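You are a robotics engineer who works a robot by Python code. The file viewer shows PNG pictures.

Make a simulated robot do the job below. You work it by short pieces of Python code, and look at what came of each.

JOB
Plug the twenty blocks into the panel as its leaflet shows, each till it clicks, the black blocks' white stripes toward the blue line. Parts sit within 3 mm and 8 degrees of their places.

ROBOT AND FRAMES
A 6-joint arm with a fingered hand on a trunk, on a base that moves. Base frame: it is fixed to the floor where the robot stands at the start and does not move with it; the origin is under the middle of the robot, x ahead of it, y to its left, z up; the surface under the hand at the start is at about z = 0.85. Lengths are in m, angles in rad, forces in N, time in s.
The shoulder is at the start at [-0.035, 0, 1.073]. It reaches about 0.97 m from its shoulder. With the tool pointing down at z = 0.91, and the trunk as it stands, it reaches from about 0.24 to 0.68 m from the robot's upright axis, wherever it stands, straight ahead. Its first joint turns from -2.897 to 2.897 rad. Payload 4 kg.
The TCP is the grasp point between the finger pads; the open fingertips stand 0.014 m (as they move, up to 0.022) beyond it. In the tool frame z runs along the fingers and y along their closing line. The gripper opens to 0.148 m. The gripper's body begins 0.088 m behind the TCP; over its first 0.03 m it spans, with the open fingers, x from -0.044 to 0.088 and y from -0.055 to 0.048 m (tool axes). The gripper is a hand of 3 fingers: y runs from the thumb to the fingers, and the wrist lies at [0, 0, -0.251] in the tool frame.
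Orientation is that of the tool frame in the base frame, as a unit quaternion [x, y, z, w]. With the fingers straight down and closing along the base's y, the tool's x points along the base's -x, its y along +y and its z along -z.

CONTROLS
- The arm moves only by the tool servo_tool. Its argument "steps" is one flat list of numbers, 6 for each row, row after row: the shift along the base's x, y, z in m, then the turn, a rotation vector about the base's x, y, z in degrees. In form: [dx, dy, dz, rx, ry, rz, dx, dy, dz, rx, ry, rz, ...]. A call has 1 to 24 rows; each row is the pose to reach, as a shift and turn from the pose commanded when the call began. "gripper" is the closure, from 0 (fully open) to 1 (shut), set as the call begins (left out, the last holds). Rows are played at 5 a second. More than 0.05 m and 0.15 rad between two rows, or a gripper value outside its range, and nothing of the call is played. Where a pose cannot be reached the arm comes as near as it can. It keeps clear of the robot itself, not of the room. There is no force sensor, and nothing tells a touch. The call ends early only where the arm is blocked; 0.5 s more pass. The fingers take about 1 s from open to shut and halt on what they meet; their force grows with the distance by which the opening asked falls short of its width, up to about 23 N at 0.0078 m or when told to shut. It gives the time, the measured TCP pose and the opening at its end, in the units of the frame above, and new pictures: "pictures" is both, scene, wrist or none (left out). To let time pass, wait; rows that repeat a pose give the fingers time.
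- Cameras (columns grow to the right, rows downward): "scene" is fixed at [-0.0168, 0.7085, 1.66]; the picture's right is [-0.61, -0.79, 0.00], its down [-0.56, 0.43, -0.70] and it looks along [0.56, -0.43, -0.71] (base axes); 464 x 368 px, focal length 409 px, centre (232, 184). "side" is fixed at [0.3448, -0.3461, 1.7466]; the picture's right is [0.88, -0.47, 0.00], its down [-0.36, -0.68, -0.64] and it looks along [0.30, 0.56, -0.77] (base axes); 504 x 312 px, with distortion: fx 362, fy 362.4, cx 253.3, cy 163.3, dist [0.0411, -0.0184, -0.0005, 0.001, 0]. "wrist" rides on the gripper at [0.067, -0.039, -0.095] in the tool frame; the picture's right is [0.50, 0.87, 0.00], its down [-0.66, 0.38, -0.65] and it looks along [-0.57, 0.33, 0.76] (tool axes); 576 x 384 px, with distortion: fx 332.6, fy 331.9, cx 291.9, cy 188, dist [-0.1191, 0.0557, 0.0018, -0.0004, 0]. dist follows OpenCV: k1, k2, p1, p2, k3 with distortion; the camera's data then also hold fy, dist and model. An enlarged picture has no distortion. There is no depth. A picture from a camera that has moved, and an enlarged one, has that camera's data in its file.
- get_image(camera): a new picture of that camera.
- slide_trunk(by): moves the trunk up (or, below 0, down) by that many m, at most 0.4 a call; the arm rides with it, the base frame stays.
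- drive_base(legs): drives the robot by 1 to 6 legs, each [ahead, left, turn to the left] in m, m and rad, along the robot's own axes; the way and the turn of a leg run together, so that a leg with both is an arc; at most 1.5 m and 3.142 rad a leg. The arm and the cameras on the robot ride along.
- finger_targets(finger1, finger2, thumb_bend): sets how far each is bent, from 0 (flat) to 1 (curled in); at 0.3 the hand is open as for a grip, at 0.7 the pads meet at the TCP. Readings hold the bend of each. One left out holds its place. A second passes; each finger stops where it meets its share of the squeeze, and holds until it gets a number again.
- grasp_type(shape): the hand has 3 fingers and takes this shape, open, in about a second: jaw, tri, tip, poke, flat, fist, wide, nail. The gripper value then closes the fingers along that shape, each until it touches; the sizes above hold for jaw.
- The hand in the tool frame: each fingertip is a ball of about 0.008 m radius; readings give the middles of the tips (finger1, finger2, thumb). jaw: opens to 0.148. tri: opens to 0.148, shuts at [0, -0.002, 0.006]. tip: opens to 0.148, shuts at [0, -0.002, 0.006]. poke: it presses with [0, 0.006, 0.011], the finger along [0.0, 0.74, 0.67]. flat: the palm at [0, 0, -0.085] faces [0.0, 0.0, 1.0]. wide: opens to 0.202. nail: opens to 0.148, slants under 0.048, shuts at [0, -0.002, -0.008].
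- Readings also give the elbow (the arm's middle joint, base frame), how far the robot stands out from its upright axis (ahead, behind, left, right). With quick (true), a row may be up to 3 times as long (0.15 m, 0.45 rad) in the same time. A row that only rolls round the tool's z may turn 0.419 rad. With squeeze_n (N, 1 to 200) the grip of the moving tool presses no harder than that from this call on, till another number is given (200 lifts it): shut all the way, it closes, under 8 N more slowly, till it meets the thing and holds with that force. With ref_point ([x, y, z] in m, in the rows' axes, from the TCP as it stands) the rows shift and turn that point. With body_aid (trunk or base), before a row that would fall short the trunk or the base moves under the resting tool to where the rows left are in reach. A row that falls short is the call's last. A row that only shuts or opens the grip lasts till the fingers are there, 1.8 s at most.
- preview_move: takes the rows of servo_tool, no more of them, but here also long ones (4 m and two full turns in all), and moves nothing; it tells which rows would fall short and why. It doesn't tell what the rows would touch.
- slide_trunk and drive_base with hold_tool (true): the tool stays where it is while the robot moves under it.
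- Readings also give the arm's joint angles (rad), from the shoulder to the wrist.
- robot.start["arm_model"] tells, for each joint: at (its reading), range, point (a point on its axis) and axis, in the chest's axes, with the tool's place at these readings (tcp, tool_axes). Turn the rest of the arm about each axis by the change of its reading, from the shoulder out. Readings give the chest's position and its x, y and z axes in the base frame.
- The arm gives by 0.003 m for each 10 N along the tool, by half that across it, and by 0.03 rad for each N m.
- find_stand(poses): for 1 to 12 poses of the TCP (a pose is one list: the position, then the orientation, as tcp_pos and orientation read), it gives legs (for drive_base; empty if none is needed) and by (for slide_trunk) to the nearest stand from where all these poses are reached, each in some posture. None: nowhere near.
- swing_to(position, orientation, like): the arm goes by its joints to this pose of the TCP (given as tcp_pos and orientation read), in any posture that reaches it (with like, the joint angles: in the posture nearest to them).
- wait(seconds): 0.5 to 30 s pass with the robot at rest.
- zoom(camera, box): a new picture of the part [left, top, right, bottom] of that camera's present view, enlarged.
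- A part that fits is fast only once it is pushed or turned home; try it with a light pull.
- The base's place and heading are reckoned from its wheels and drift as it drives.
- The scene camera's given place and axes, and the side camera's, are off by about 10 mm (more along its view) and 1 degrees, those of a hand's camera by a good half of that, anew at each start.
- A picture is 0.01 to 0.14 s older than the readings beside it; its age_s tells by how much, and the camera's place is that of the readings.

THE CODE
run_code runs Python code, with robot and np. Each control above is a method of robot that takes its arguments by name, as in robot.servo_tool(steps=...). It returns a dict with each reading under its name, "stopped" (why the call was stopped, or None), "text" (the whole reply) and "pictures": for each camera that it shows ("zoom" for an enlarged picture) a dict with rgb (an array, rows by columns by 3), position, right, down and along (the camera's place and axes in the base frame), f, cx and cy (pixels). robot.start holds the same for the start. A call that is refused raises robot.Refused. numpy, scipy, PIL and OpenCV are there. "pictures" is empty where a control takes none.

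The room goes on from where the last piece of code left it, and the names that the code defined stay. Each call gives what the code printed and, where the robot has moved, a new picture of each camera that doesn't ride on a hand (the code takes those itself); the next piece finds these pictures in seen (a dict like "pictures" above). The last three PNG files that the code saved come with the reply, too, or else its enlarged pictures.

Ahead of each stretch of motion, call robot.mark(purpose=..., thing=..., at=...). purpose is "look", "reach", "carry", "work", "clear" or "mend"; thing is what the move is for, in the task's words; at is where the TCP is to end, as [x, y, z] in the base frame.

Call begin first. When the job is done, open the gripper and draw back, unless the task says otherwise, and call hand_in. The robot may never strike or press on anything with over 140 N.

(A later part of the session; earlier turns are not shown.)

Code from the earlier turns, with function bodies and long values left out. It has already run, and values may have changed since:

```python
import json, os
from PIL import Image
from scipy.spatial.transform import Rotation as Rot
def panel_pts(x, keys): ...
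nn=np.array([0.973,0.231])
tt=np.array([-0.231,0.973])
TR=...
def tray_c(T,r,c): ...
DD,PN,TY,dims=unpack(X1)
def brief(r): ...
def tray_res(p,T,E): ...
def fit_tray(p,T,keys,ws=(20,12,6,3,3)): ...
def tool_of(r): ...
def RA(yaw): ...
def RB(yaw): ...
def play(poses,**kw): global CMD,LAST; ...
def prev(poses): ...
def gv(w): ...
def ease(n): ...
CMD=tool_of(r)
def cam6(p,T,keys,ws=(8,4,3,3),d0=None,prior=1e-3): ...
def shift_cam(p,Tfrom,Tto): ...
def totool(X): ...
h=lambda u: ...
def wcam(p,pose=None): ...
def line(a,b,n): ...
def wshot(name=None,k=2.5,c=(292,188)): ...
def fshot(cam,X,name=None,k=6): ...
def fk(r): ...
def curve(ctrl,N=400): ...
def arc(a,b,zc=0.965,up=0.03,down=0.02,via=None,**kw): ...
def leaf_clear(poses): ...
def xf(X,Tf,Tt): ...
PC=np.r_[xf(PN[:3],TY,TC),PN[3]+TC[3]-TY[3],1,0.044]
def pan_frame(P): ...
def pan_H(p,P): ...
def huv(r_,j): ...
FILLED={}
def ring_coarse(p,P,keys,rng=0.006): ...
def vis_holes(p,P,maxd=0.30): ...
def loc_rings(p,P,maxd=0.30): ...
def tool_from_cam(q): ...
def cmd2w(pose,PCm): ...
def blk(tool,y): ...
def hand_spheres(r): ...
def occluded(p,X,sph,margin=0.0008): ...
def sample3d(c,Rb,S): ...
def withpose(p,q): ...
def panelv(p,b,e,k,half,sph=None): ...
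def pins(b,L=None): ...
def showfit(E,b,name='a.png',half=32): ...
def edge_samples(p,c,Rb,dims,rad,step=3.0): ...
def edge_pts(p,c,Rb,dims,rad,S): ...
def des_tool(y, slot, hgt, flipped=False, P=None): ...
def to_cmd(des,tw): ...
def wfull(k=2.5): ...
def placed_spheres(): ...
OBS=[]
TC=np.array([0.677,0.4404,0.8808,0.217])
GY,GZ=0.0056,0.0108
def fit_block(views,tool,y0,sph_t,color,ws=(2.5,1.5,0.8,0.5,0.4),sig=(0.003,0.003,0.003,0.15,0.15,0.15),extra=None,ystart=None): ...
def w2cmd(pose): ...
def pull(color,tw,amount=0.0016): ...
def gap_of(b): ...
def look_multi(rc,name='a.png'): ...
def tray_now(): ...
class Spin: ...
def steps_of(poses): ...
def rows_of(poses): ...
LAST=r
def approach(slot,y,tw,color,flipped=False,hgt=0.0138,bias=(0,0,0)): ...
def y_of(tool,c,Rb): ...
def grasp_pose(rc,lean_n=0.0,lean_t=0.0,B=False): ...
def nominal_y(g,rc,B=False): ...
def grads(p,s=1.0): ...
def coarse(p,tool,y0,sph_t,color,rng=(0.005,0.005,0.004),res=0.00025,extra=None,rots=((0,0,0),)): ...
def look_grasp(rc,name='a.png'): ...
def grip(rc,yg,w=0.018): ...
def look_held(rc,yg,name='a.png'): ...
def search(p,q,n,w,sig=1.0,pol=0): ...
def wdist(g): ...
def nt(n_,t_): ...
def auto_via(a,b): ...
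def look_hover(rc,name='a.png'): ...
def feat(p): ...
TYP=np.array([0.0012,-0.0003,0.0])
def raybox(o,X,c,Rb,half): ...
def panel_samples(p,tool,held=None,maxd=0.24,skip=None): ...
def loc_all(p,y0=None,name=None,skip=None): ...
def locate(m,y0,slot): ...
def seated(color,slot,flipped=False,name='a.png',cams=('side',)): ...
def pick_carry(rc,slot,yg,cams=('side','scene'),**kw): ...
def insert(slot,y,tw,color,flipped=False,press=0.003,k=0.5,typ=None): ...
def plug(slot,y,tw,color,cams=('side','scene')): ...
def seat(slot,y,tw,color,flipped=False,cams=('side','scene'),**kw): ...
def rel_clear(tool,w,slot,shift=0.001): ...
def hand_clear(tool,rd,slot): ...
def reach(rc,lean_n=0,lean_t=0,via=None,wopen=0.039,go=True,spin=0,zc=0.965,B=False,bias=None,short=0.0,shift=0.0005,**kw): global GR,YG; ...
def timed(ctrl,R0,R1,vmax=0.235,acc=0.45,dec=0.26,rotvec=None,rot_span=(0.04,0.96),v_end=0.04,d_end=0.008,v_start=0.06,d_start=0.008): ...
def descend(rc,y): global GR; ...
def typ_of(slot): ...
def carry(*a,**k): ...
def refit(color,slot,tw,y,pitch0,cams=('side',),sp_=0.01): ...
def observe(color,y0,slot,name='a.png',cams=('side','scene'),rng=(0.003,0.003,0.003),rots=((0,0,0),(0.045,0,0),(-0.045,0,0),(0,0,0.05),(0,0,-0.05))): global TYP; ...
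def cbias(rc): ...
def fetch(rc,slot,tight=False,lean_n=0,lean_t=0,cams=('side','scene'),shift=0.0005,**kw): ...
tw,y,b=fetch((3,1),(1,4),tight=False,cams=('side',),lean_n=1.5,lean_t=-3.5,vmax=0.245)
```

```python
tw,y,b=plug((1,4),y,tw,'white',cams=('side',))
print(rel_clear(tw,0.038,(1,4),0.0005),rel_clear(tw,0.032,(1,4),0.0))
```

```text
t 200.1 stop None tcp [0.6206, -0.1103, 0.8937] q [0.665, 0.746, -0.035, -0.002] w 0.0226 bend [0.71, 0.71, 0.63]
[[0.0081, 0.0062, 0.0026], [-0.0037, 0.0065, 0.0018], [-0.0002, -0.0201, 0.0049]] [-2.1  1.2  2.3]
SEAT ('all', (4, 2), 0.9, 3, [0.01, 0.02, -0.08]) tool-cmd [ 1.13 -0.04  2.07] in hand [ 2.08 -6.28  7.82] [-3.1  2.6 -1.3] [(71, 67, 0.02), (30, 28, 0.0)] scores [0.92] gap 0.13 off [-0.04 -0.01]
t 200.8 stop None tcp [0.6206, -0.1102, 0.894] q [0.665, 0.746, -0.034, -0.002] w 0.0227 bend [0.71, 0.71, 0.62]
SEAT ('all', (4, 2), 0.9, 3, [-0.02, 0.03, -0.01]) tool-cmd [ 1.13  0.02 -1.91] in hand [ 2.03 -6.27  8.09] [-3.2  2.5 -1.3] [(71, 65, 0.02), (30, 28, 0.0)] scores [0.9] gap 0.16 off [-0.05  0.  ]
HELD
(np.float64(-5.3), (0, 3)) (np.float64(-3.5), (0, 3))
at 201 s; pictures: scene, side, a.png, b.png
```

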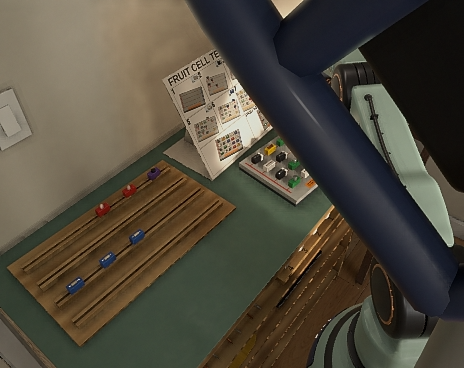

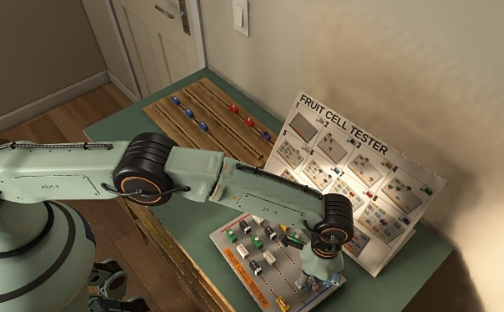

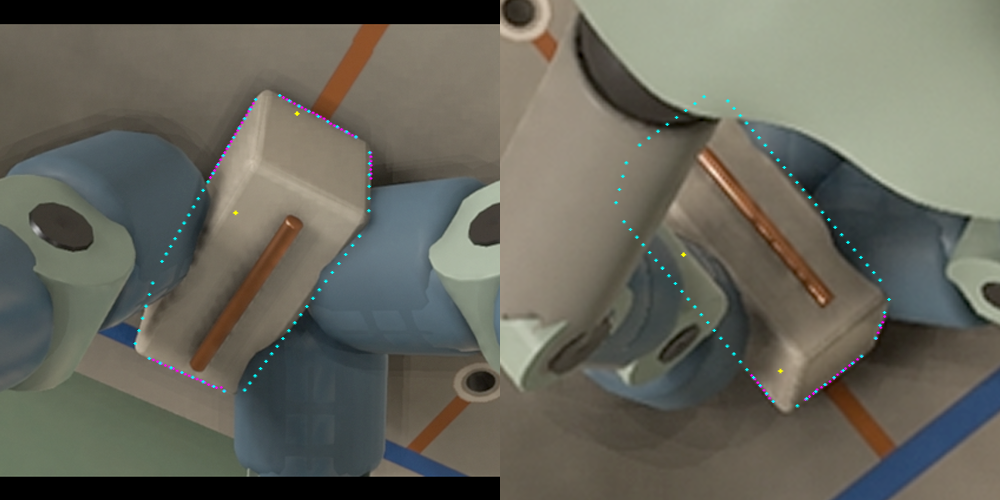

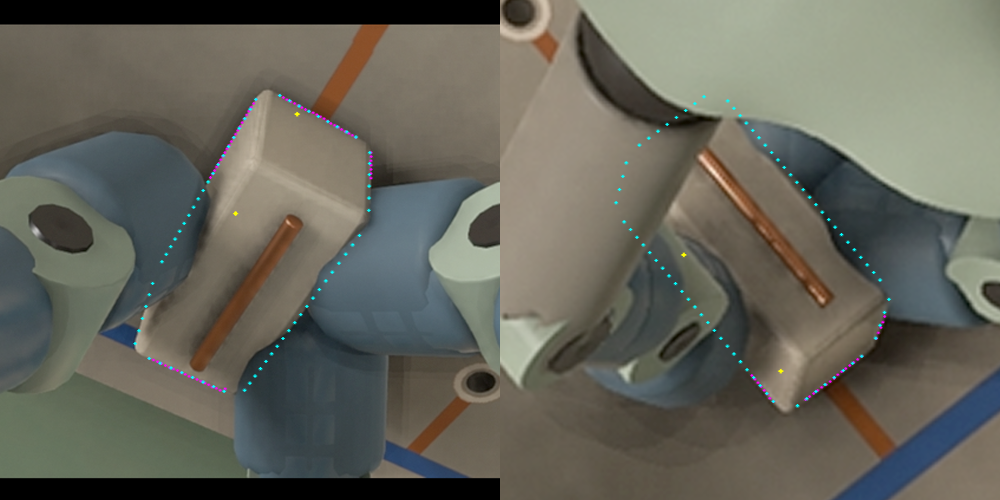

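```python
def fetch(rc,slot,tight=False,lean_n=0,lean_t=0,cams=('side','scene'),shift=0.0005,wrel=0.032,**kw):
    via=auto_via(CMD[0],tray_c(TC,*rc))
    if tight:
        reach(rc,lean_n,lean_t,wopen=wrel,short=0.024,via=via,shift=shift,bias=cbias(rc),**kw); yv,sc=look_hover(rc); assert sc>0.7,'hover fit'
        yg,sc=descend(rc,yv)
    else:
        reach(rc,lean_n,lean_t,wopen=0.038,via=via,shift=shift,bias=cbias(rc),**kw); yg,sc=look_grasp(rc,'b.png')
    globals()['yg']=yg
    assert sc>0.7,'grasp fit'
    if slot is None: return yg
    return pick_carry(rc,slot,yg,cams=cams,**kw)
print(rel_clear(tw,0.030,(1,4),-0.001))
GZ=0.0106
tw,y,b=fetch((2,1),(1,2),tight=True,wrel=0.030,shift=-0.001,cams=('side',),lean_n=1.0,vmax=0.245)
```

```text
(np.float64(-2.0), (0, 3))
rows 23 leaflet 0.079 [0.047 0.012] wrist 0.703
every row is in reach
t 206.4 stop None tcp [0.5836, 0.5937, 0.9146] q [0.628, 0.778, 0.007, 0.006] w 0.0288 bend [0.62, 0.62, 0.62]
 hover: seen-expected [ 0.33  1.64 -0.06] [(148, 147, 0.0)] score 0.9 0.99 fk-cmd [-2.1  0.2 -0.7]
t 207.5 stop None tcp [0.5831, 0.5937, 0.8893] q [0.628, 0.778, 0.006, 0.006] w 0.0388 bend [0.59, 0.59, 0.6]
 block in tool [ 0.82 -5.25 10.01] [ 0.9 -0.3  0. ] want [-0.  -5.7 10.6] [(170, 170, 0.04)] score 0.86 0.96 fk-cmd [-1.3 -0.4 -1. ]
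t 208.6 stop None tcp [0.584, 0.594, 0.8895] q [0.628, 0.778, 0.006, 0.006] w 0.0219 bend [0.7, 0.7, 0.64]
[[0.0071, 0.0081, 0.0021], [-0.0071, 0.0081, 0.0013], [0.0, -0.018, 0.0054]]
 held [ 1.08 -4.03  9.24] [ 0.9 -1.3  0.3] [(66, 65, 0.02)] score 0.81 0.96
rows 19 leaflet 0.082 [0.049 0.011]
every row is in reach
t 212.8 stop None tcp [0.606, -0.0017, 0.9129] q [0.655, 0.755, -0.018, -0.023] w 0.0206 bend [0.7, 0.7, 0.64]
[[0.0078, 0.0087, 0.0028], [-0.0074, 0.0093, 0.0019], [-0.0004, -0.0193, 0.0059]] [-0.7  1.2 -1.2]
('all', (5, 7), 0.96, 5, [-0.04, 0.04, -0.02]) tool-cmd mm [ 1.73  0.06 -0.72] deg [ 0.04 -0.11  0.26] scores [0.97, 0.99] spread 0.01
 in hand [ 1.11 -3.94  9.27] [-4.5 -0.2 -0.7] [(75, 70, 0.02), (37, 37, 0.11)] pins-holes [[1.4, 0.61, 4.69], [1.76, 0.66, 4.55]] gap 16.62 tilt [-1.  -0.6]
at 213 s; pictures: scene, side, b.png, c.png, a.png
```

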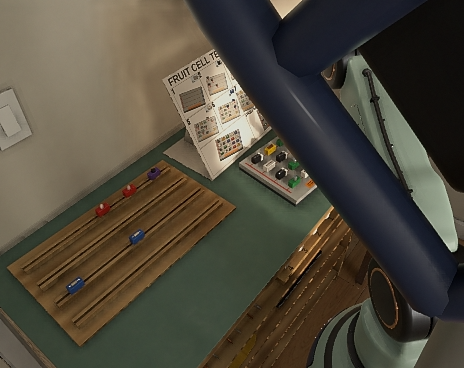

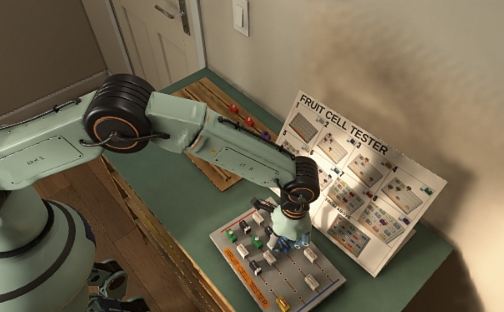

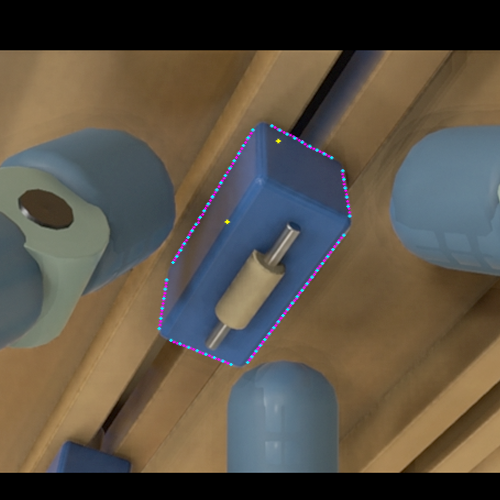

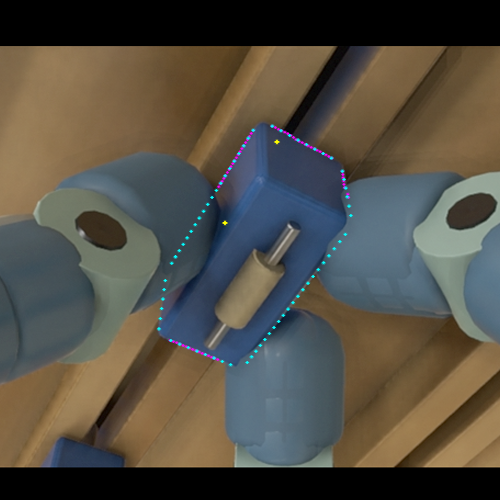

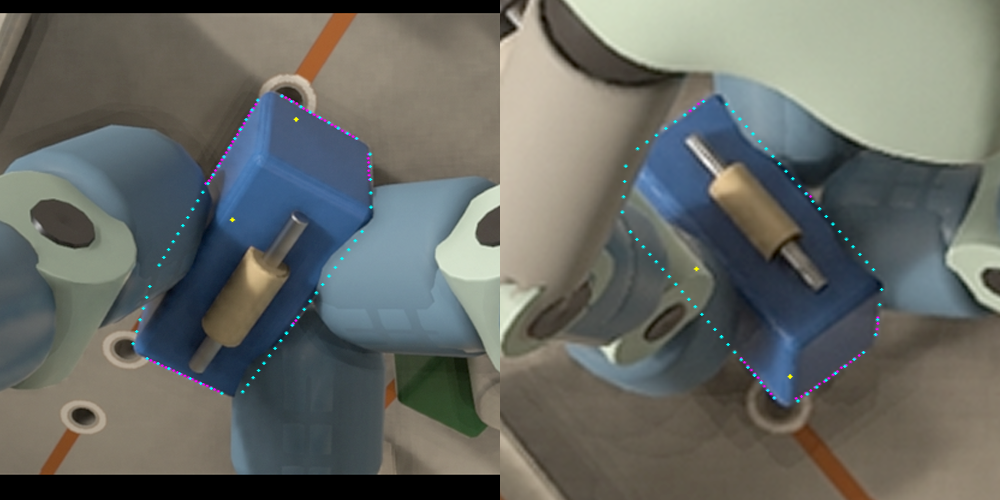

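```python
print(hand_clear(des_tool(y,(1,2),0.0),LAST,(1,2)))
tw,y,b=plug((1,2),y,tw,'blue',cams=('side',))
print([(w_,s_,rel_clear(tw,w_,(1,2),s_)) for w_ in(0.030,0.032) for s_ in(0,-0.001)])
```

```text
(np.float64(3.7), (0, 2))
t 214.9 stop None tcp [0.6035, -0.0018, 0.8939] q [0.665, 0.746, -0.029, -0.025] w 0.0208 bend [0.7, 0.7, 0.64]
[[0.0078, 0.0087, 0.0028], [-0.0074, 0.0093, 0.0019], [-0.0004, -0.0193, 0.0059]] [-1.9  0.8  1.1]
SEAT ('all', (5, 8), 0.94, 5, [-0.06, 0.02, 0.02]) tool-cmd [ 1.04 -0.54  2.05] in hand [ 1.46 -3.69  8.54] [-4.6  0.  -1.1] [(82, 73, 0.02), (39, 39, 0.1)] scores [0.91] gap 0.01 off [-0.01 -0.04]
t 215.6 stop None tcp [0.6035, -0.0015, 0.8946] q [0.665, 0.746, -0.029, -0.026] w 0.0208 bend [0.7, 0.7, 0.64]
SEAT ('all', (5, 8), 0.95, 4, [-0.06, 0.02, 0.02]) tool-cmd [ 0.76 -0.4  -1.59] in hand [ 1.31 -3.36  9.1 ] [-4.5 -0.  -1.2] [(68, 61, 0.02), (38, 38, 0.1)] scores [0.91] gap 0.04 off [ 0.01 -0.02]
HELD
[(0.03, 0, (np.float64(0.1), (0, 1))), (0.03, -0.001, (np.float64(0.8), (2, 2))), (0.032, 0, (np.float64(-0.4), (0, 1))), (0.032, -0.001, (np.float64(-0.0), (2, 2)))]
at 216 s; pictures: scene, side, a.png, b.png
```

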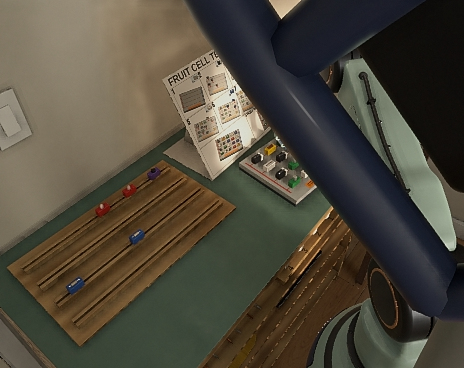

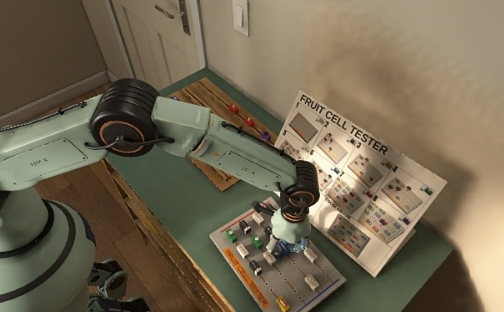

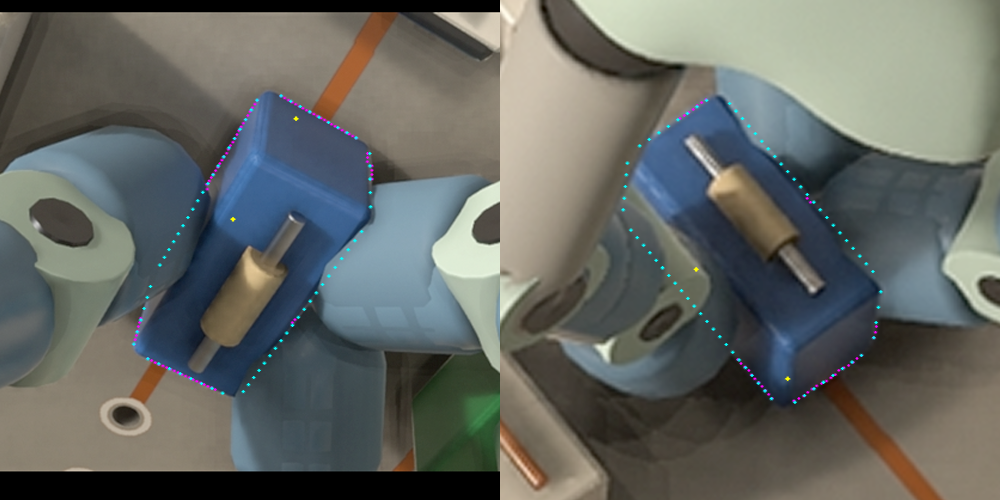

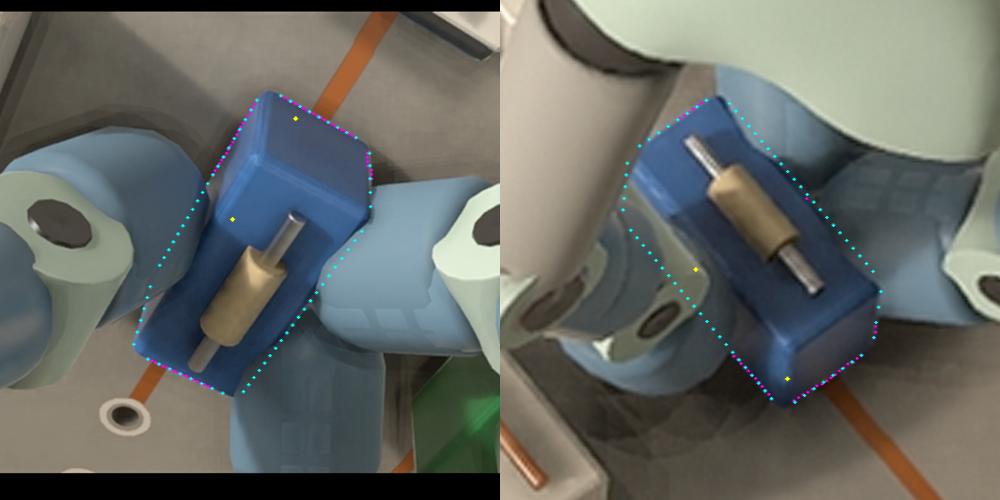

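```python
tw,y,b=fetch((2,0),(2,4),tight=True,wrel=0.033,shift=0.0,cams=('side',),lean_n=1.0,vmax=0.247)
```

```text
rows 22 leaflet 0.088 [0.048 0.012] wrist 0.643
every row is in reach
t 221.0 stop None tcp [0.5645, 0.6782, 0.914] q [0.628, 0.778, 0.006, 0.005] w 0.0338 bend [0.61, 0.62, 0.61]
 hover: seen-expected [-0.85  3.19 -0.86] [(158, 154, 0.0)] score 0.9 0.97 fk-cmd [-3.3  0.5 -1.1]
t 222.3 stop None tcp [0.566, 0.676, 0.8884] q [0.628, 0.778, 0.006, 0.005] w 0.0389 bend [0.59, 0.59, 0.6]
 block in tool [ 0.12 -5.25  9.86] [ 0.8 -0.3 -0. ] want [-0.  -5.7 10.6] [(169, 169, 0.04)] score 0.86 0.96 fk-cmd [-3.  -0.2 -2.7]
t 223.4 stop None tcp [0.5655, 0.6768, 0.8901] q [0.628, 0.778, 0.006, 0.004] w 0.0217 bend [0.71, 0.7, 0.64]
[[0.0057, 0.0086, 0.0026], [-0.0067, 0.0076, 0.0019], [0.0002, -0.0171, 0.0063]]
 held [-0.14 -4.25  7.84] [-2.2 -1.1  0.4] [(61, 61, 0.03)] score 0.84 0.97
rows 23 leaflet 0.103 [0.049 0.009]
every row is in reach
t 228.5 stop None tcp [0.5753, -0.1151, 0.9121] q [0.654, 0.756, -0.018, -0.021] w 0.0203 bend [0.7, 0.69, 0.65]
[[0.0074, 0.0082, 0.0032], [-0.0076, 0.0087, 0.003], [0.0, -0.0184, 0.0059]] [-1.8 -1.9 -1.1]
('all', (4, 3), 0.94, 3, [0.01, 0.08, 0.23]) tool-cmd mm [ 2.22 -2.72  0.18] deg [ 0.2  -0.01  0.21] scores [1.04, 1.04] spread 0.03
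 in hand [ 0.01 -3.57  8.72] [-4.3 -0.  -0.9] [(66, 66, 0.02), (32, 32, 0.01)] pins-holes [[1.55, -1.87, 4.77], [1.97, -1.8, 4.54]] gap 16.65 tilt [-0.7 -0.8]
at 228 s; pictures: scene, side, b.png, c.png, a.png
```

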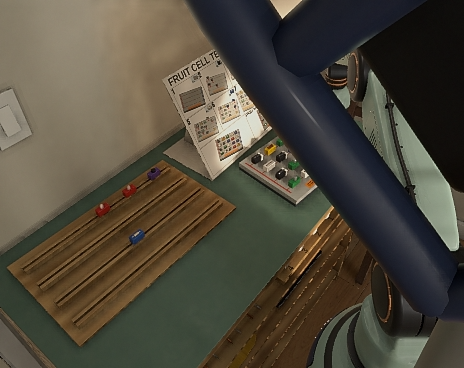

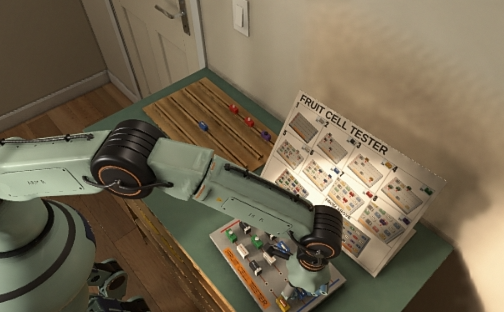

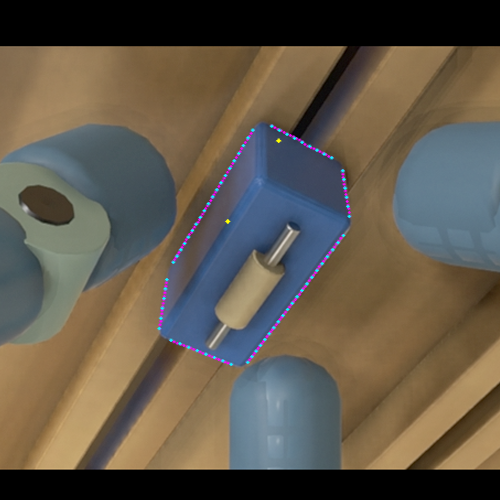

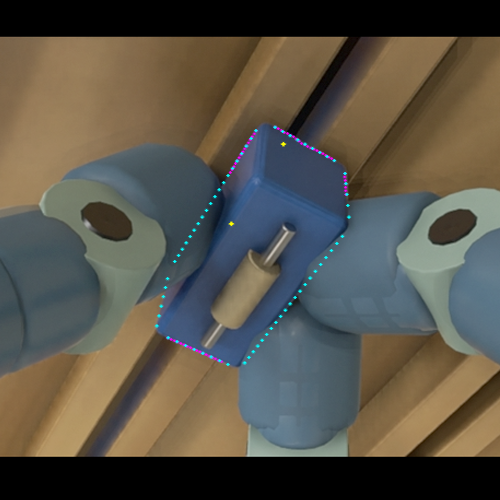

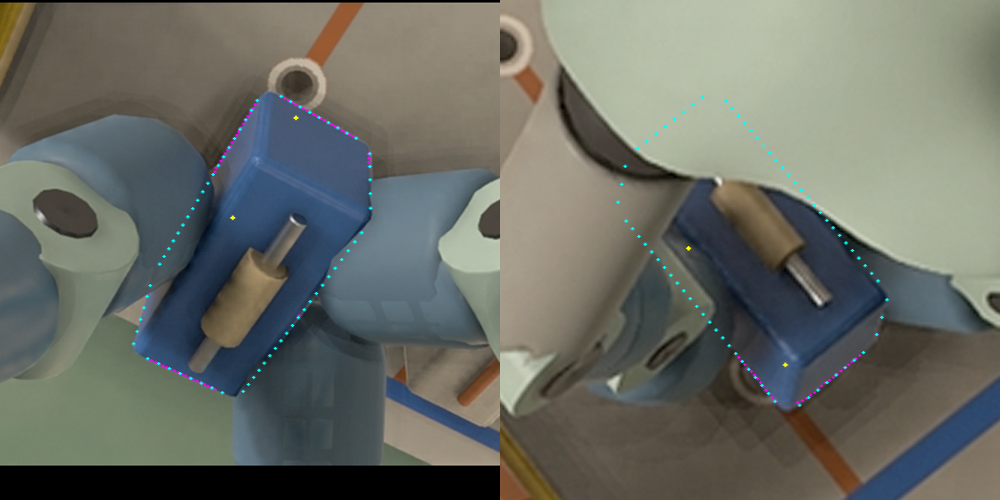

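```python
print(hand_clear(des_tool(y,(2,4),0.0),LAST,(2,4)))
tw,y,b=plug((2,4),y,tw,'blue',cams=('side',))
print([(w_,s_,rel_clear(tw,w_,(2,4),s_)) for w_ in(0.032,0.038) for s_ in(0,0.001)])
```

```text
(np.float64(4.2), (1, 4))
t 229.6 stop None tcp [0.5737, -0.1125, 0.9086] q [0.663, 0.748, -0.03, -0.023] w 0.0199 bend [0.7, 0.7, 0.64]
[-1.7 -0.9 -1.1]
('all', (3, 3), 0.92, 3, [0.03, 0.1, 0.09]) tool-cmd mm [ 1.94 -1.38 -0.54] deg [0.06 0.01 0.19] scores [1.03, 1.03] spread 0.08
 in hand [-0.05 -3.48  8.33] [-3.1  0.5  0.5] [(62, 61, 0.02), (34, 32, 0.08)] pins-holes [[-0.15, 0.67, 2.09], [-0.63, 0.62, 1.99]] gap 14.04 tilt [ 1.2 -0.2]
t 231.5 stop None tcp [0.5732, -0.1121, 0.8937] q [0.655, 0.755, -0.024, -0.015] w 0.0214 bend [0.7, 0.7, 0.64]
[[0.0066, 0.0091, 0.0023], [-0.0077, 0.0091, 0.0013], [0.0009, -0.0179, 0.0065]] [-1.7  0.1  0.5]
SEAT ('all', (4, 3), 0.83, 3, [0.02, 0.13, 0.1]) tool-cmd [ 1.73 -1.25  1.6 ] in hand [-0.01 -3.51  7.06] [-3.1  0.2 -0.2] [(63, 62, 0.02), (34, 33, 0.08)] scores [0.96] gap 0.08 off [-0.09 -0.02]
t 232.4 stop None tcp [0.5743, -0.1129, 0.8942] q [0.655, 0.755, -0.024, -0.015] w 0.0202 bend [0.7, 0.7, 0.64]
SEAT ('all', (4, 3), 0.85, 3, [0.03, 0.15, 0.12]) tool-cmd [ 1.77 -1.06 -1.65] in hand [-0.19 -3.56  7.56] [-3.1 -0.1 -0.2] [(63, 60, 0.03), (35, 35, 0.08)] scores [0.94] gap 0.14 off [-0.1  -0.02]
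HELD
[(0.032, 0, (np.float64(0.1), (3, 4))), (0.032, 0.001, (np.float64(1.1), (3, 4))), (0.038, 0, (np.float64(-2.6), (3, 4))), (0.038, 0.001, (np.float64(-1.6), (3, 4)))]
at 232 s; pictures: scene, side, c.png, a.png, b.png
```

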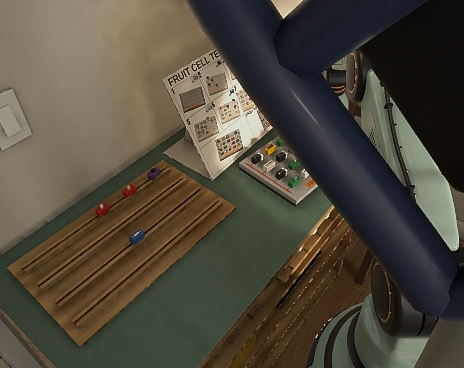

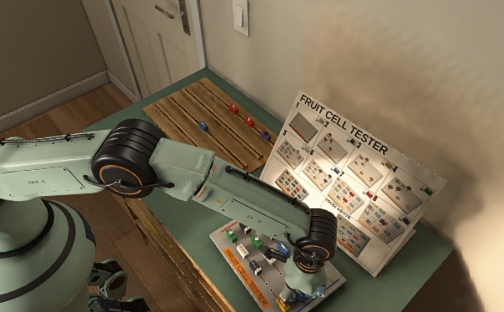

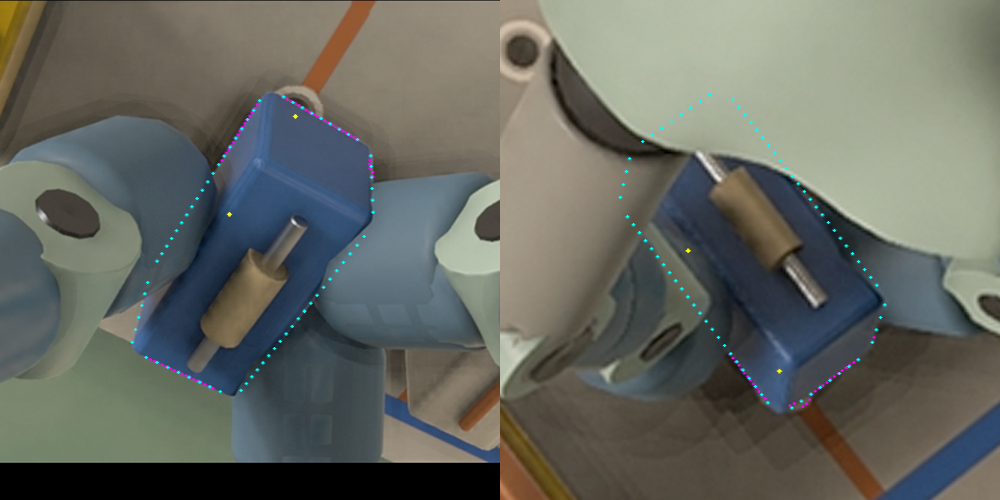

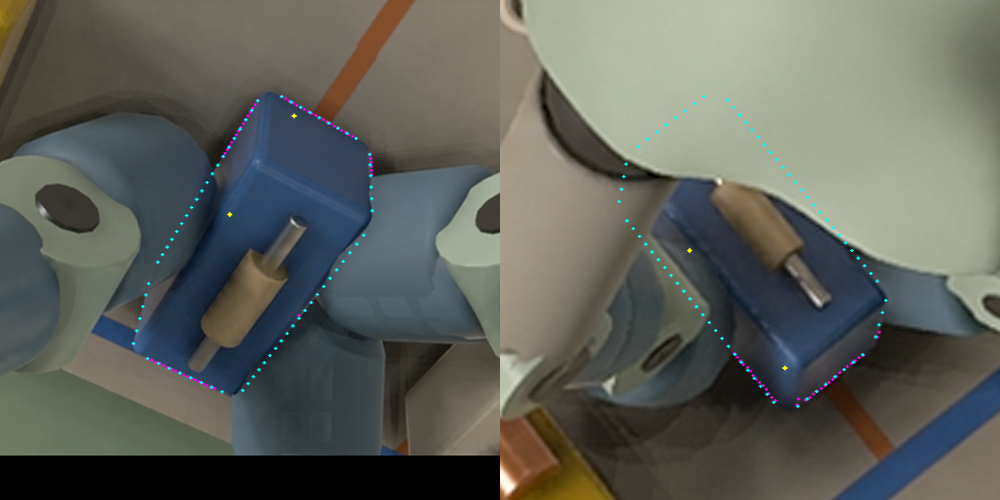

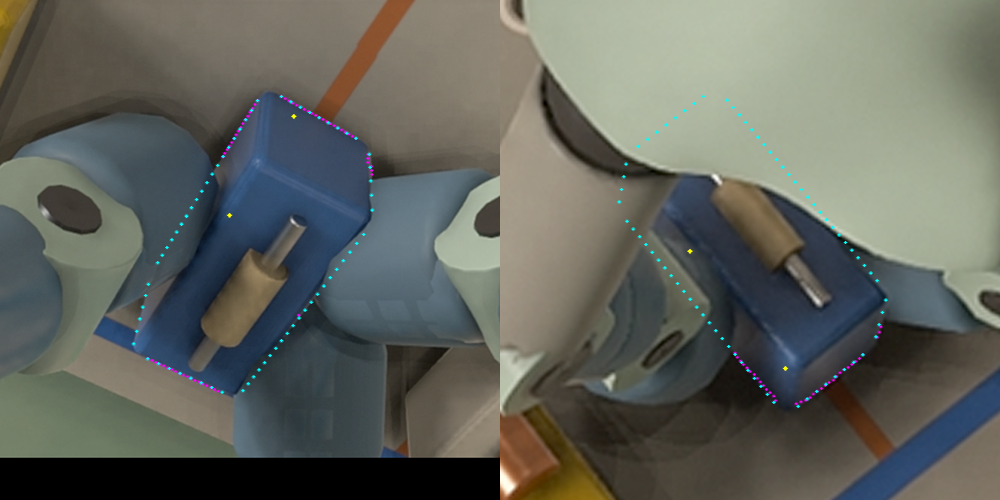

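```python
yg=fetch((2,2),None,tight=True,wrel=0.032,shift=0.001,vmax=0.245)
yg=grip((2,2),yg); yh,sc=look_held((2,2),yg,'c.png'); assert sc>0.7
yc=yh.copy(); yc[1]=0.5*(yh[1]-0.0044); yc[3]=np.radians(-4.0); yc[4]*=0.5; yc[5]*=0.5
poses=carry((0,4),yc,'blue',flipped=True,spin=-1,go=False,bias=(-0.002,0.0013,0),vmax=0.245,dec=0.3)
print(wdist(w2cmd(des_tool(yc,(0,4),0,True))),hand_clear(des_tool(yc,(0,4),0,True),LAST,(0,4)),rel_clear(des_tool(yc,(0,4),0,True),0.032,(0,4),0))
```

```text
rows 21 leaflet 0.086 [0.047 0.009] wrist 0.673
every row is in reach
t 237.5 stop None tcp [0.6015, 0.5111, 0.9153] q [0.629, 0.777, -0.001, -0.001] w 0.0326 bend [0.61, 0.61, 0.61]
 hover: seen-expected [ 1.15 -0.65  0.21] [(153, 153, 0.0)] score 0.89 1.0 fk-cmd [-0.3 -0.4 -0.3]
t 238.5 stop None tcp [0.5997, 0.5131, 0.8895] q [0.629, 0.777, -0.001, -0.001] w 0.0387 bend [0.59, 0.59, 0.59]
 block in tool [-2.06 -3.47 10.56] [-0.1 -0.2 -0.2] want [ 0.  -5.6 10.6] [(169, 169, 0.01)] score 0.87 0.99 fk-cmd [-2.6  1.7 -0.5]
t 239.0 stop None tcp [0.6015, 0.5107, 0.8907] q [0.629, 0.777, -0.001, 0.0] w 0.0387 bend [0.59, 0.59, 0.59]
 block in tool [-0.04 -3.7  10.19] [-0.1 -0.2 -0.2] want [ 0.  -5.6 10.6] [(170, 170, 0.04)] score 0.86 0.96 fk-cmd [-3.2  1.3 -0.5]
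t 240.3 stop None tcp [0.6014, 0.5107, 0.8907] q [0.629, 0.777, -0.001, -0.001] w 0.0204 bend [0.7, 0.69, 0.64]
[[0.0079, 0.0078, 0.0028], [-0.01, 0.0079, 0.0033], [-0.0002, -0.019, 0.0061]]
 held [ 0.13 -3.98  9.05] [-3.5 -1.   0.2] [(66, 65, 0.01)] score 0.84 0.97
rows 23 leaflet 0.047 [0.045 0.201]
every row is in reach
0.7086904638075484 (np.float64(5.2), (1, 4)) (np.float64(5.1), (0, 3))
at 240 s; pictures: scene, side, b.png, a.png, c.png
```

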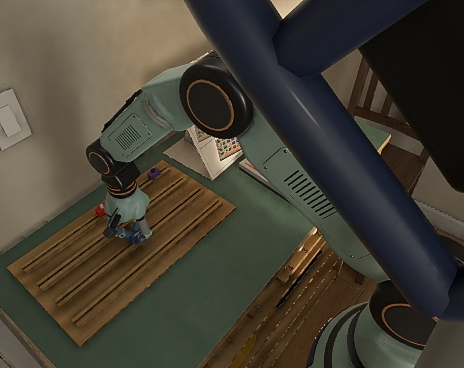

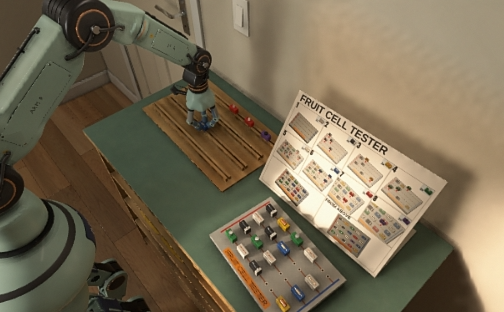

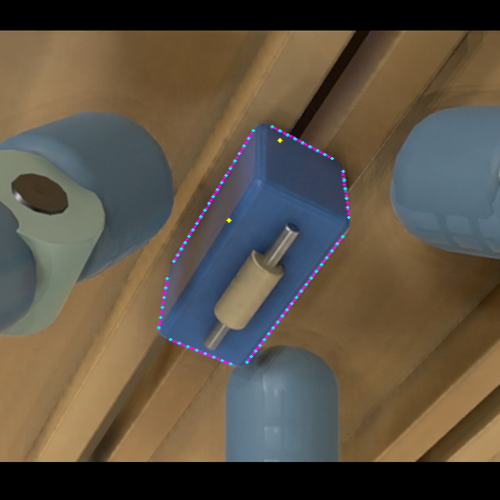

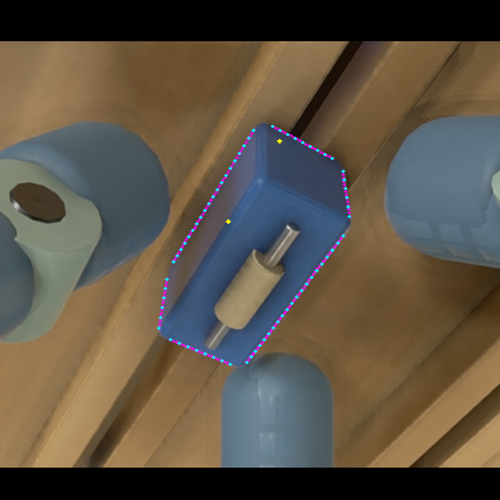

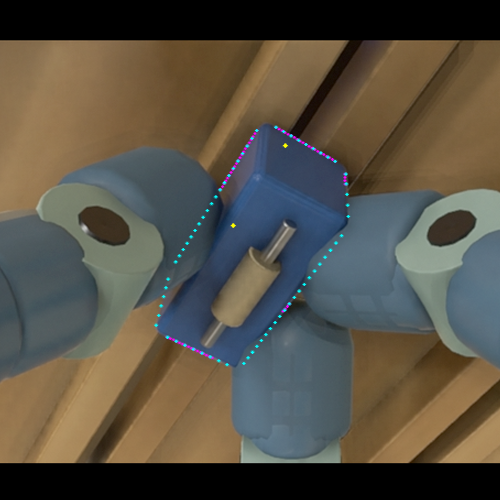

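```python
_typ=typ_of
def typ_of(slot): return np.array([0.0024,-0.0014,-0.0003]) if slot==(0,4) else _typ(slot)
carry((0,4),yc,'blue',flipped=True,spin=-1,bias=-typ_of((0,4)),vmax=0.245,dec=0.3,hgt=0.018)
tw,y,b=observe('blue',yc,(0,4),cams=('side',)); print(wdist(w2cmd(des_tool(y,(0,4),0,True))))
if os.path.exists('loc.jpg'): Image.open('loc.jpg').resize((1078,718)).save('b.png')
```

```text
rows 23 leaflet 0.047 [0.045 0.201]
every row is in reach
t 245.4 stop None tcp [0.6491, -0.1034, 0.9105] q [0.756, -0.654, 0.027, -0.021] w 0.0207 bend [0.69, 0.68, 0.64]
[[0.0084, 0.008, 0.0034], [-0.0113, 0.0081, 0.0026], [-0.0002, -0.019, 0.0061]] [-3.4 -0.3 -1.9]
('all', (3, 6), 0.96, 3, [0.12, -0.25, 0.58]) tool-cmd mm [ 1.74 -0.17 -2.49] deg [-0.11  0.2   0.26] scores [0.98, 0.98] spread 0.03
 in hand [ 0.81 -4.51  9.34] [-4.2 -0.4 -1.1] [(72, 72, 0.02), (1, 1, 0.3)] pins-holes [[-0.62, 0.47, 3.49], [-0.15, 0.54, 3.59]] gap 15.54 tilt [0.3 0.3]
0.7077763530781576
at 245 s; pictures: scene, side, a.png, b.png
```

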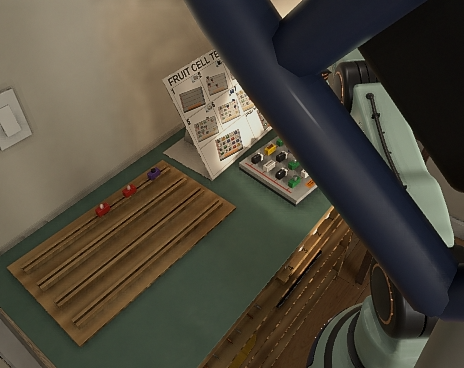

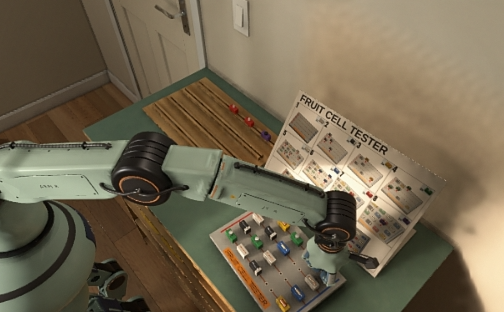

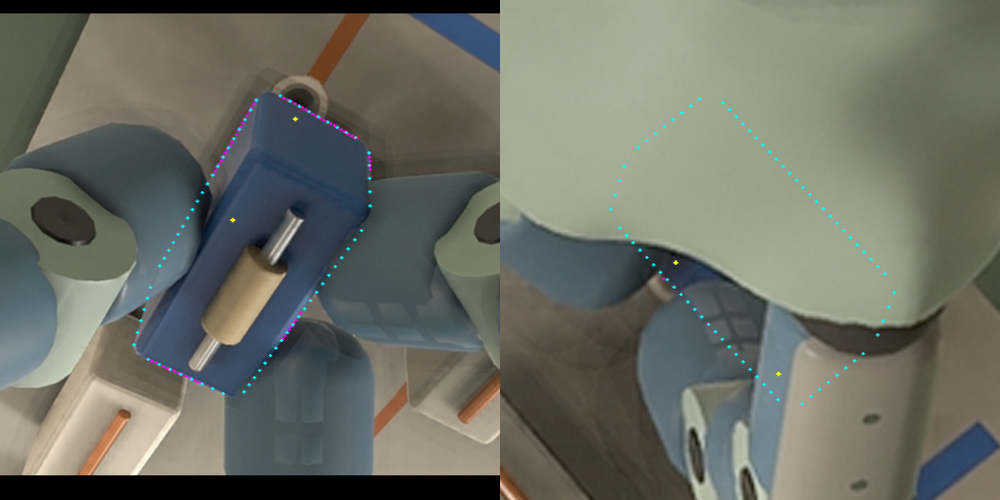

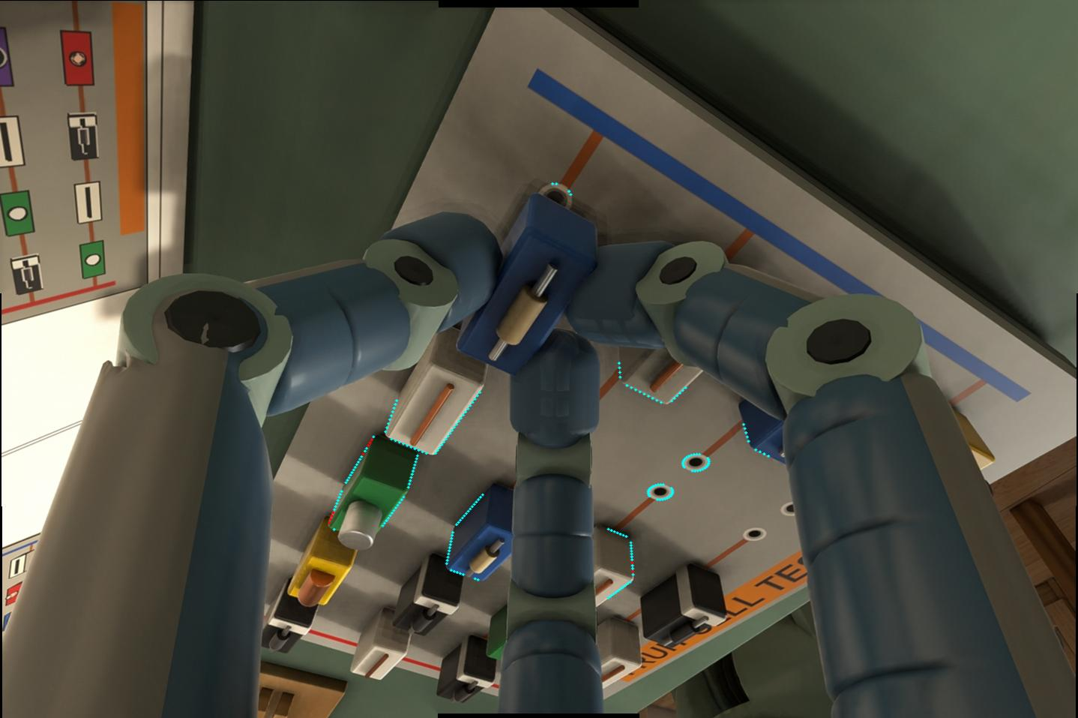

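```python
def seat(slot,y,tw,color,flipped=False,cams=('side','scene'),**kw):
    dz=(tw[0]-cmd2w(CMD,PC)[0]-TYP)[2]
    insert(slot,y,tw,color,flipped,press=0.0034+max(0,-dz*0.4),**kw)
    tw,y,b,sc=seated(color,slot,flipped,'a.png',cams)
    if sc>0.6 and abs(gap_of(b))<0.0004:
        pull(color,tw,0.0020); tw,y,b,sc=seated(color,slot,flipped,'b.png',cams)
        ok=sc>0.6 and abs(gap_of(b))<0.0004; print('HELD' if ok else 'CHECK')
        if ok: FILLED[slot]=color
    else: print('CHECK')
    return tw,y,b
tw,y,b=seat((0,4),y,tw,'blue',True,cams=('side',),k=0.35)
print([(w_,s_,rel_clear(tw,w_,(0,4),s_)) for w_ in(0.032,0.038) for s_ in(0,0.001)])
```

```text
t 247.5 stop None tcp [0.6499, -0.1035, 0.8957] q [0.746, -0.665, 0.027, -0.028] w 0.0227 bend [0.7, 0.69, 0.63]
[[0.008, 0.0086, 0.0034], [-0.0113, 0.0081, 0.0026], [-0.0002, -0.019, 0.0061]] [-3.4  0.5  0.2]
SEAT ('all', (4, 6), 0.93, 3, [-0.07, 0.06, 0.05]) tool-cmd [ 2.19 -0.33  1.59] in hand [ 1.1  -4.32  8.41] [-4.2 -0.3 -1.4] [(74, 74, 0.02), (0, 0, 9)] scores [0.98] gap -0.02 off [ 0.05 -0.03]
t 248.4 stop None tcp [0.6495, -0.102, 0.8955] q [0.745, -0.666, 0.027, -0.027] w 0.0202 bend [0.7, 0.69, 0.64]
SEAT ('all', (3, 6), 0.92, 3, [0.05, -0.11, 0.24]) tool-cmd [ 2.19 -0.11 -1.65] in hand [ 1.27 -4.28  8.93] [-4.1 -0.3 -1.5] [(75, 75, 0.02), (0, 0, 9)] scores [0.98] gap -0.01 off [0.05 0.01]
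HELD
[(0.032, 0, (np.float64(3.7), (0, 3))), (0.032, 0.001, (np.float64(4.6), (0, 3))), (0.038, 0, (np.float64(3.5), (0, 3))), (0.038, 0.001, (np.float64(4.4), (0, 3)))]
at 248 s; pictures: scene, side, a.png, b.png
```

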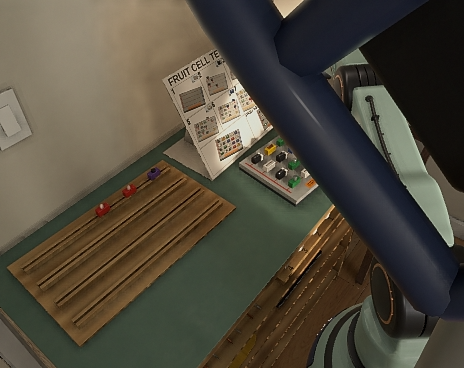

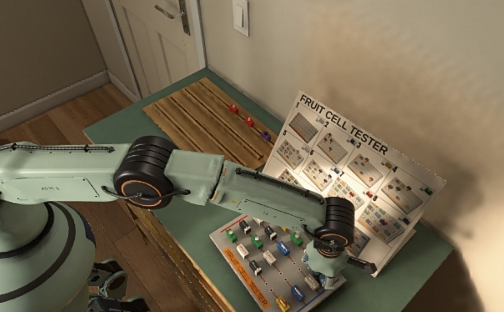

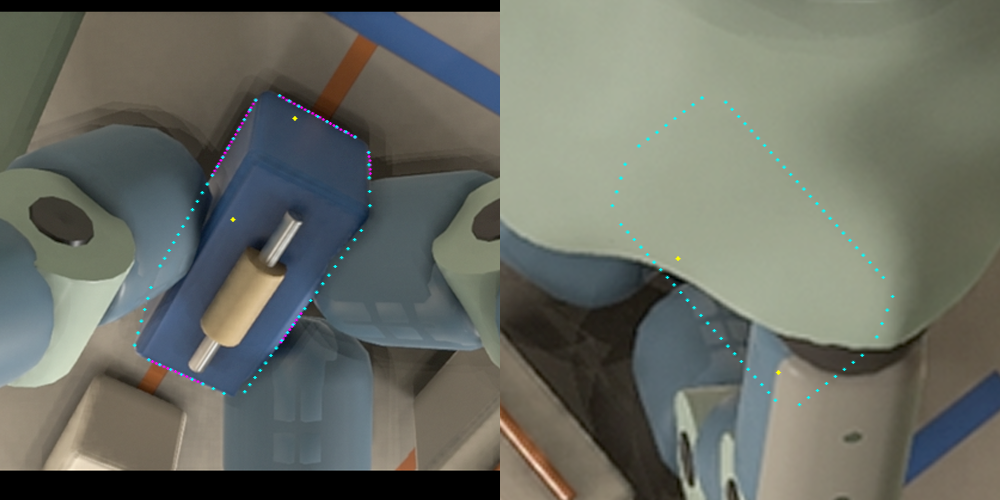

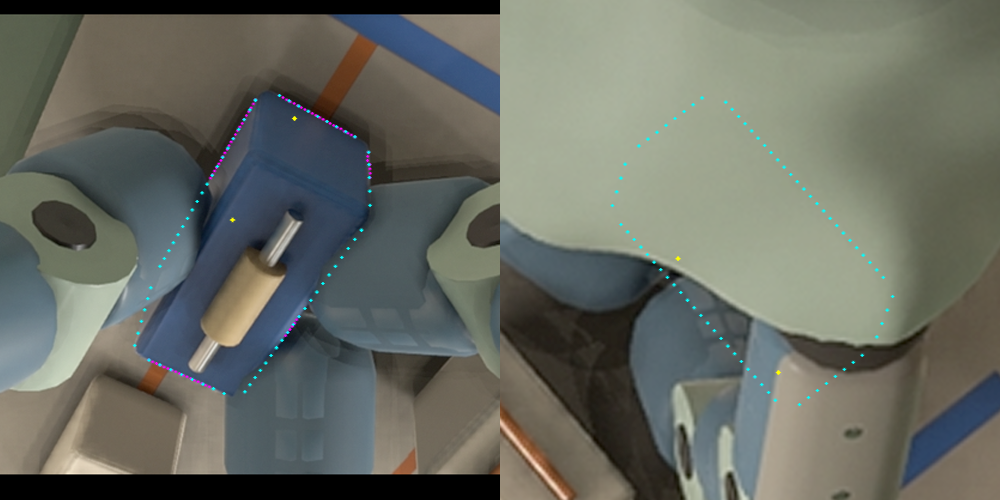

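```python
GZ=0.0104; rc=(0,3)
GR=grasp_pose(rc,1.5,0); YG=nominal_y(GR,rc); GR=(GR[0]+cbias(rc)+RA(TC[3])[:,1]*0.0007,GR[1])
st=(CMD[0]+CMD[1][:,1]*0.001*[1,1,0],CMD[1])
via=[nt(0.612,-0.15),nt(0.635,0.14),nt(0.77,0.235)]
poses=[CMD]+arc(st,GR,up=0.045,down=0.045,via=via,rotvec=Spin(CMD[1],GR[1],1),rot_span=(0.005,0.99),vmax=0.245,dec=0.32,acc=0.5)
print(len(poses),leaf_clear(poses),steps_of(poses),max(wdist(p) for p in poses))
print(np.array([np.r_[p[:2]@nn,p[:2]@tt,p[2],np.degrees(np.arctan2(R[1,1],R[0,1]))] for p,R in poses]))
if len(poses)<=24: print(prev(poses))
```

```text
24 0.052244560388713335 (np.float64(0.044900136151202336), np.float64(0.20566144720034676)) 0.7053393409673352
[[   0.6113   -0.2502    0.8973 -173.4397]
 [   0.6103   -0.25      0.9073 -173.4397]
 [   0.6104   -0.2471    0.9324 -173.4294]
 [   0.6108   -0.2262    0.9524 -169.2949]
 [   0.6121   -0.1823    0.9619 -158.9488]
 [   0.6143   -0.14      0.9654 -147.1514]
 [   0.6167   -0.1021    0.9669 -135.3424]
 [   0.6197   -0.067     0.9678 -123.5248]
 [   0.6233   -0.0336    0.9684 -111.7038]
 [   0.6279   -0.0015    0.9687  -99.8859]
 [   0.6336    0.0298    0.9689  -88.0774]
 [   0.6408    0.0606    0.969   -76.2839]
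 [   0.6501    0.0909    0.969   -64.5083]
 [   0.6625    0.1206    0.969   -52.7502]
 [   0.6792    0.1493    0.969   -41.0064]
 [   0.7006    0.1765    0.9688  -29.2713]
 [   0.7273    0.2021    0.9681  -17.5383]
 [   0.7599    0.2265    0.9663   -5.802 ]
 [   0.7941    0.2484    0.9615    4.3777]
 [   0.8171    0.262     0.9518   10.1155]
 [   0.8281    0.2684    0.9356   12.2326]
 [   0.8316    0.2704    0.9114   12.2326]
 [   0.8318    0.2705    0.8978   12.2326]
 [   0.8319    0.2705    0.8913   12.2326]]
every row is in reach
at 248 s; pictures: scene, side
```

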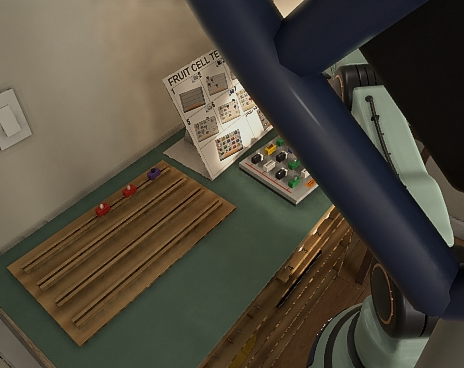

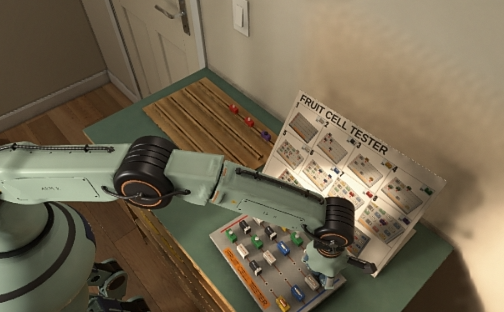

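```python
poses=[CMD]+arc(st,(GR[0]+[0,0,0.024],GR[1]),up=0.045,down=0.021,via=via,rotvec=Spin(CMD[1],GR[1],1),rot_span=(0.005,0.99),vmax=0.245,dec=0.28,acc=0.5)
print(len(poses),leaf_clear(poses),steps_of(poses)); pv=prev(poses); print(pv); assert pv.startswith('every')
robot.mark(purpose='reach',thing='red block',at=poses[-1][0].tolist())
r=play(poses,gripper=gv(0.038),quick=True); brief(r)
def descend(rc,y,w=0.039):
    global GR
    c=blk(CMD,y)[0]; want=YG[:3]+[0,GY-0.0046,0]
    p=c-GR[1]@want; p=0.45*p+0.55*GR[0]; GR=(p,GR[1])
    robot.mark(purpose='reach',thing=TR[rc[0]][rc[1]]+' block',at=p.tolist())
    poses=line(CMD,GR,4); poses=[(np.r_[p[:2],q[2]] if i>0 else np.r_[(p[:2]+CMD[0][:2])/2,q[2]],R) for i,(q,R) in enumerate(poses)]
    r=play(poses,**({'gripper':gv(w)} if w else {})); brief(r); return look_grasp(rc,'b.png')
yv,sc=look_hover(rc); assert sc>0.7
yg,sc=descend(rc,yv,None); assert sc>0.7
tw,y,b=pick_carry(rc,(1,3),yg,cams=('side',))
```

```text
24 0.05175024083967923 (np.float64(0.043075983213088746), np.float64(0.20053959288932324))
every row is in reach
t 254.3 stop None tcp [0.7479, 0.4555, 0.9144] q [0.629, 0.778, 0.009, 0.008] w 0.0377 bend [0.6, 0.6, 0.6]
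 hover: seen-expected [ 0.44 -0.12 -0.35] [(158, 155, 0.01)] score 0.89 0.97 fk-cmd [-1.1 -1.  -1.2]
t 255.4 stop None tcp [0.7451, 0.4551, 0.8914] q [0.629, 0.777, 0.009, 0.008] w 0.0377 bend [0.6, 0.6, 0.6]
 block in tool [-0.97 -4.73 10.73] [ 1.4  0.  -0. ] want [ 0.  -5.7 10.4] [(160, 156, 0.02)] score 0.89 0.95 fk-cmd [-2.3  0.7 -0.4]
t 256.7 stop None tcp [0.7448, 0.4549, 0.8916] q [0.629, 0.778, 0.009, 0.008] w 0.0228 bend [0.71, 0.71, 0.63]
[[0.0057, 0.0078, 0.0023], [-0.0082, 0.0086, 0.0013], [-0.0004, -0.0183, 0.0052]]
 held [-1.15 -4.36  8.1 ] [-1.   0.3  0.2] [(63, 63, 0.04)] score 0.89 0.96
rows 19 leaflet 0.067 [0.046 0.012]
every row is in reach
t 260.9 stop None tcp [0.6104, -0.0535, 0.9115] q [0.657, 0.753, -0.025, -0.018] w 0.0215 bend [0.71, 0.7, 0.64]
[[0.0057, 0.0078, 0.0023], [-0.0078, 0.0082, 0.0025], [0.0003, -0.0184, 0.0061]] [-4.1 -1.2 -0.9]
('all', (5, 7), 0.95, 3, [-0.15, 0.1, 0.32]) tool-cmd mm [-0.18 -1.31  0.39] deg [-0.04  0.31 -0.16] scores [1.05, 1.05] spread 0.07
 in hand [-1.42 -4.13  9.09] [-3.5 -0.   0.5] [(62, 62, 0.02), (37, 36, 0.07)] pins-holes [[-1.1, -1.31, 4.77], [-1.28, -1.33, 4.84]] gap 16.81 tilt [0.2 0.2]
at 261 s; pictures: scene, side, b.png, c.png, a.png
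```

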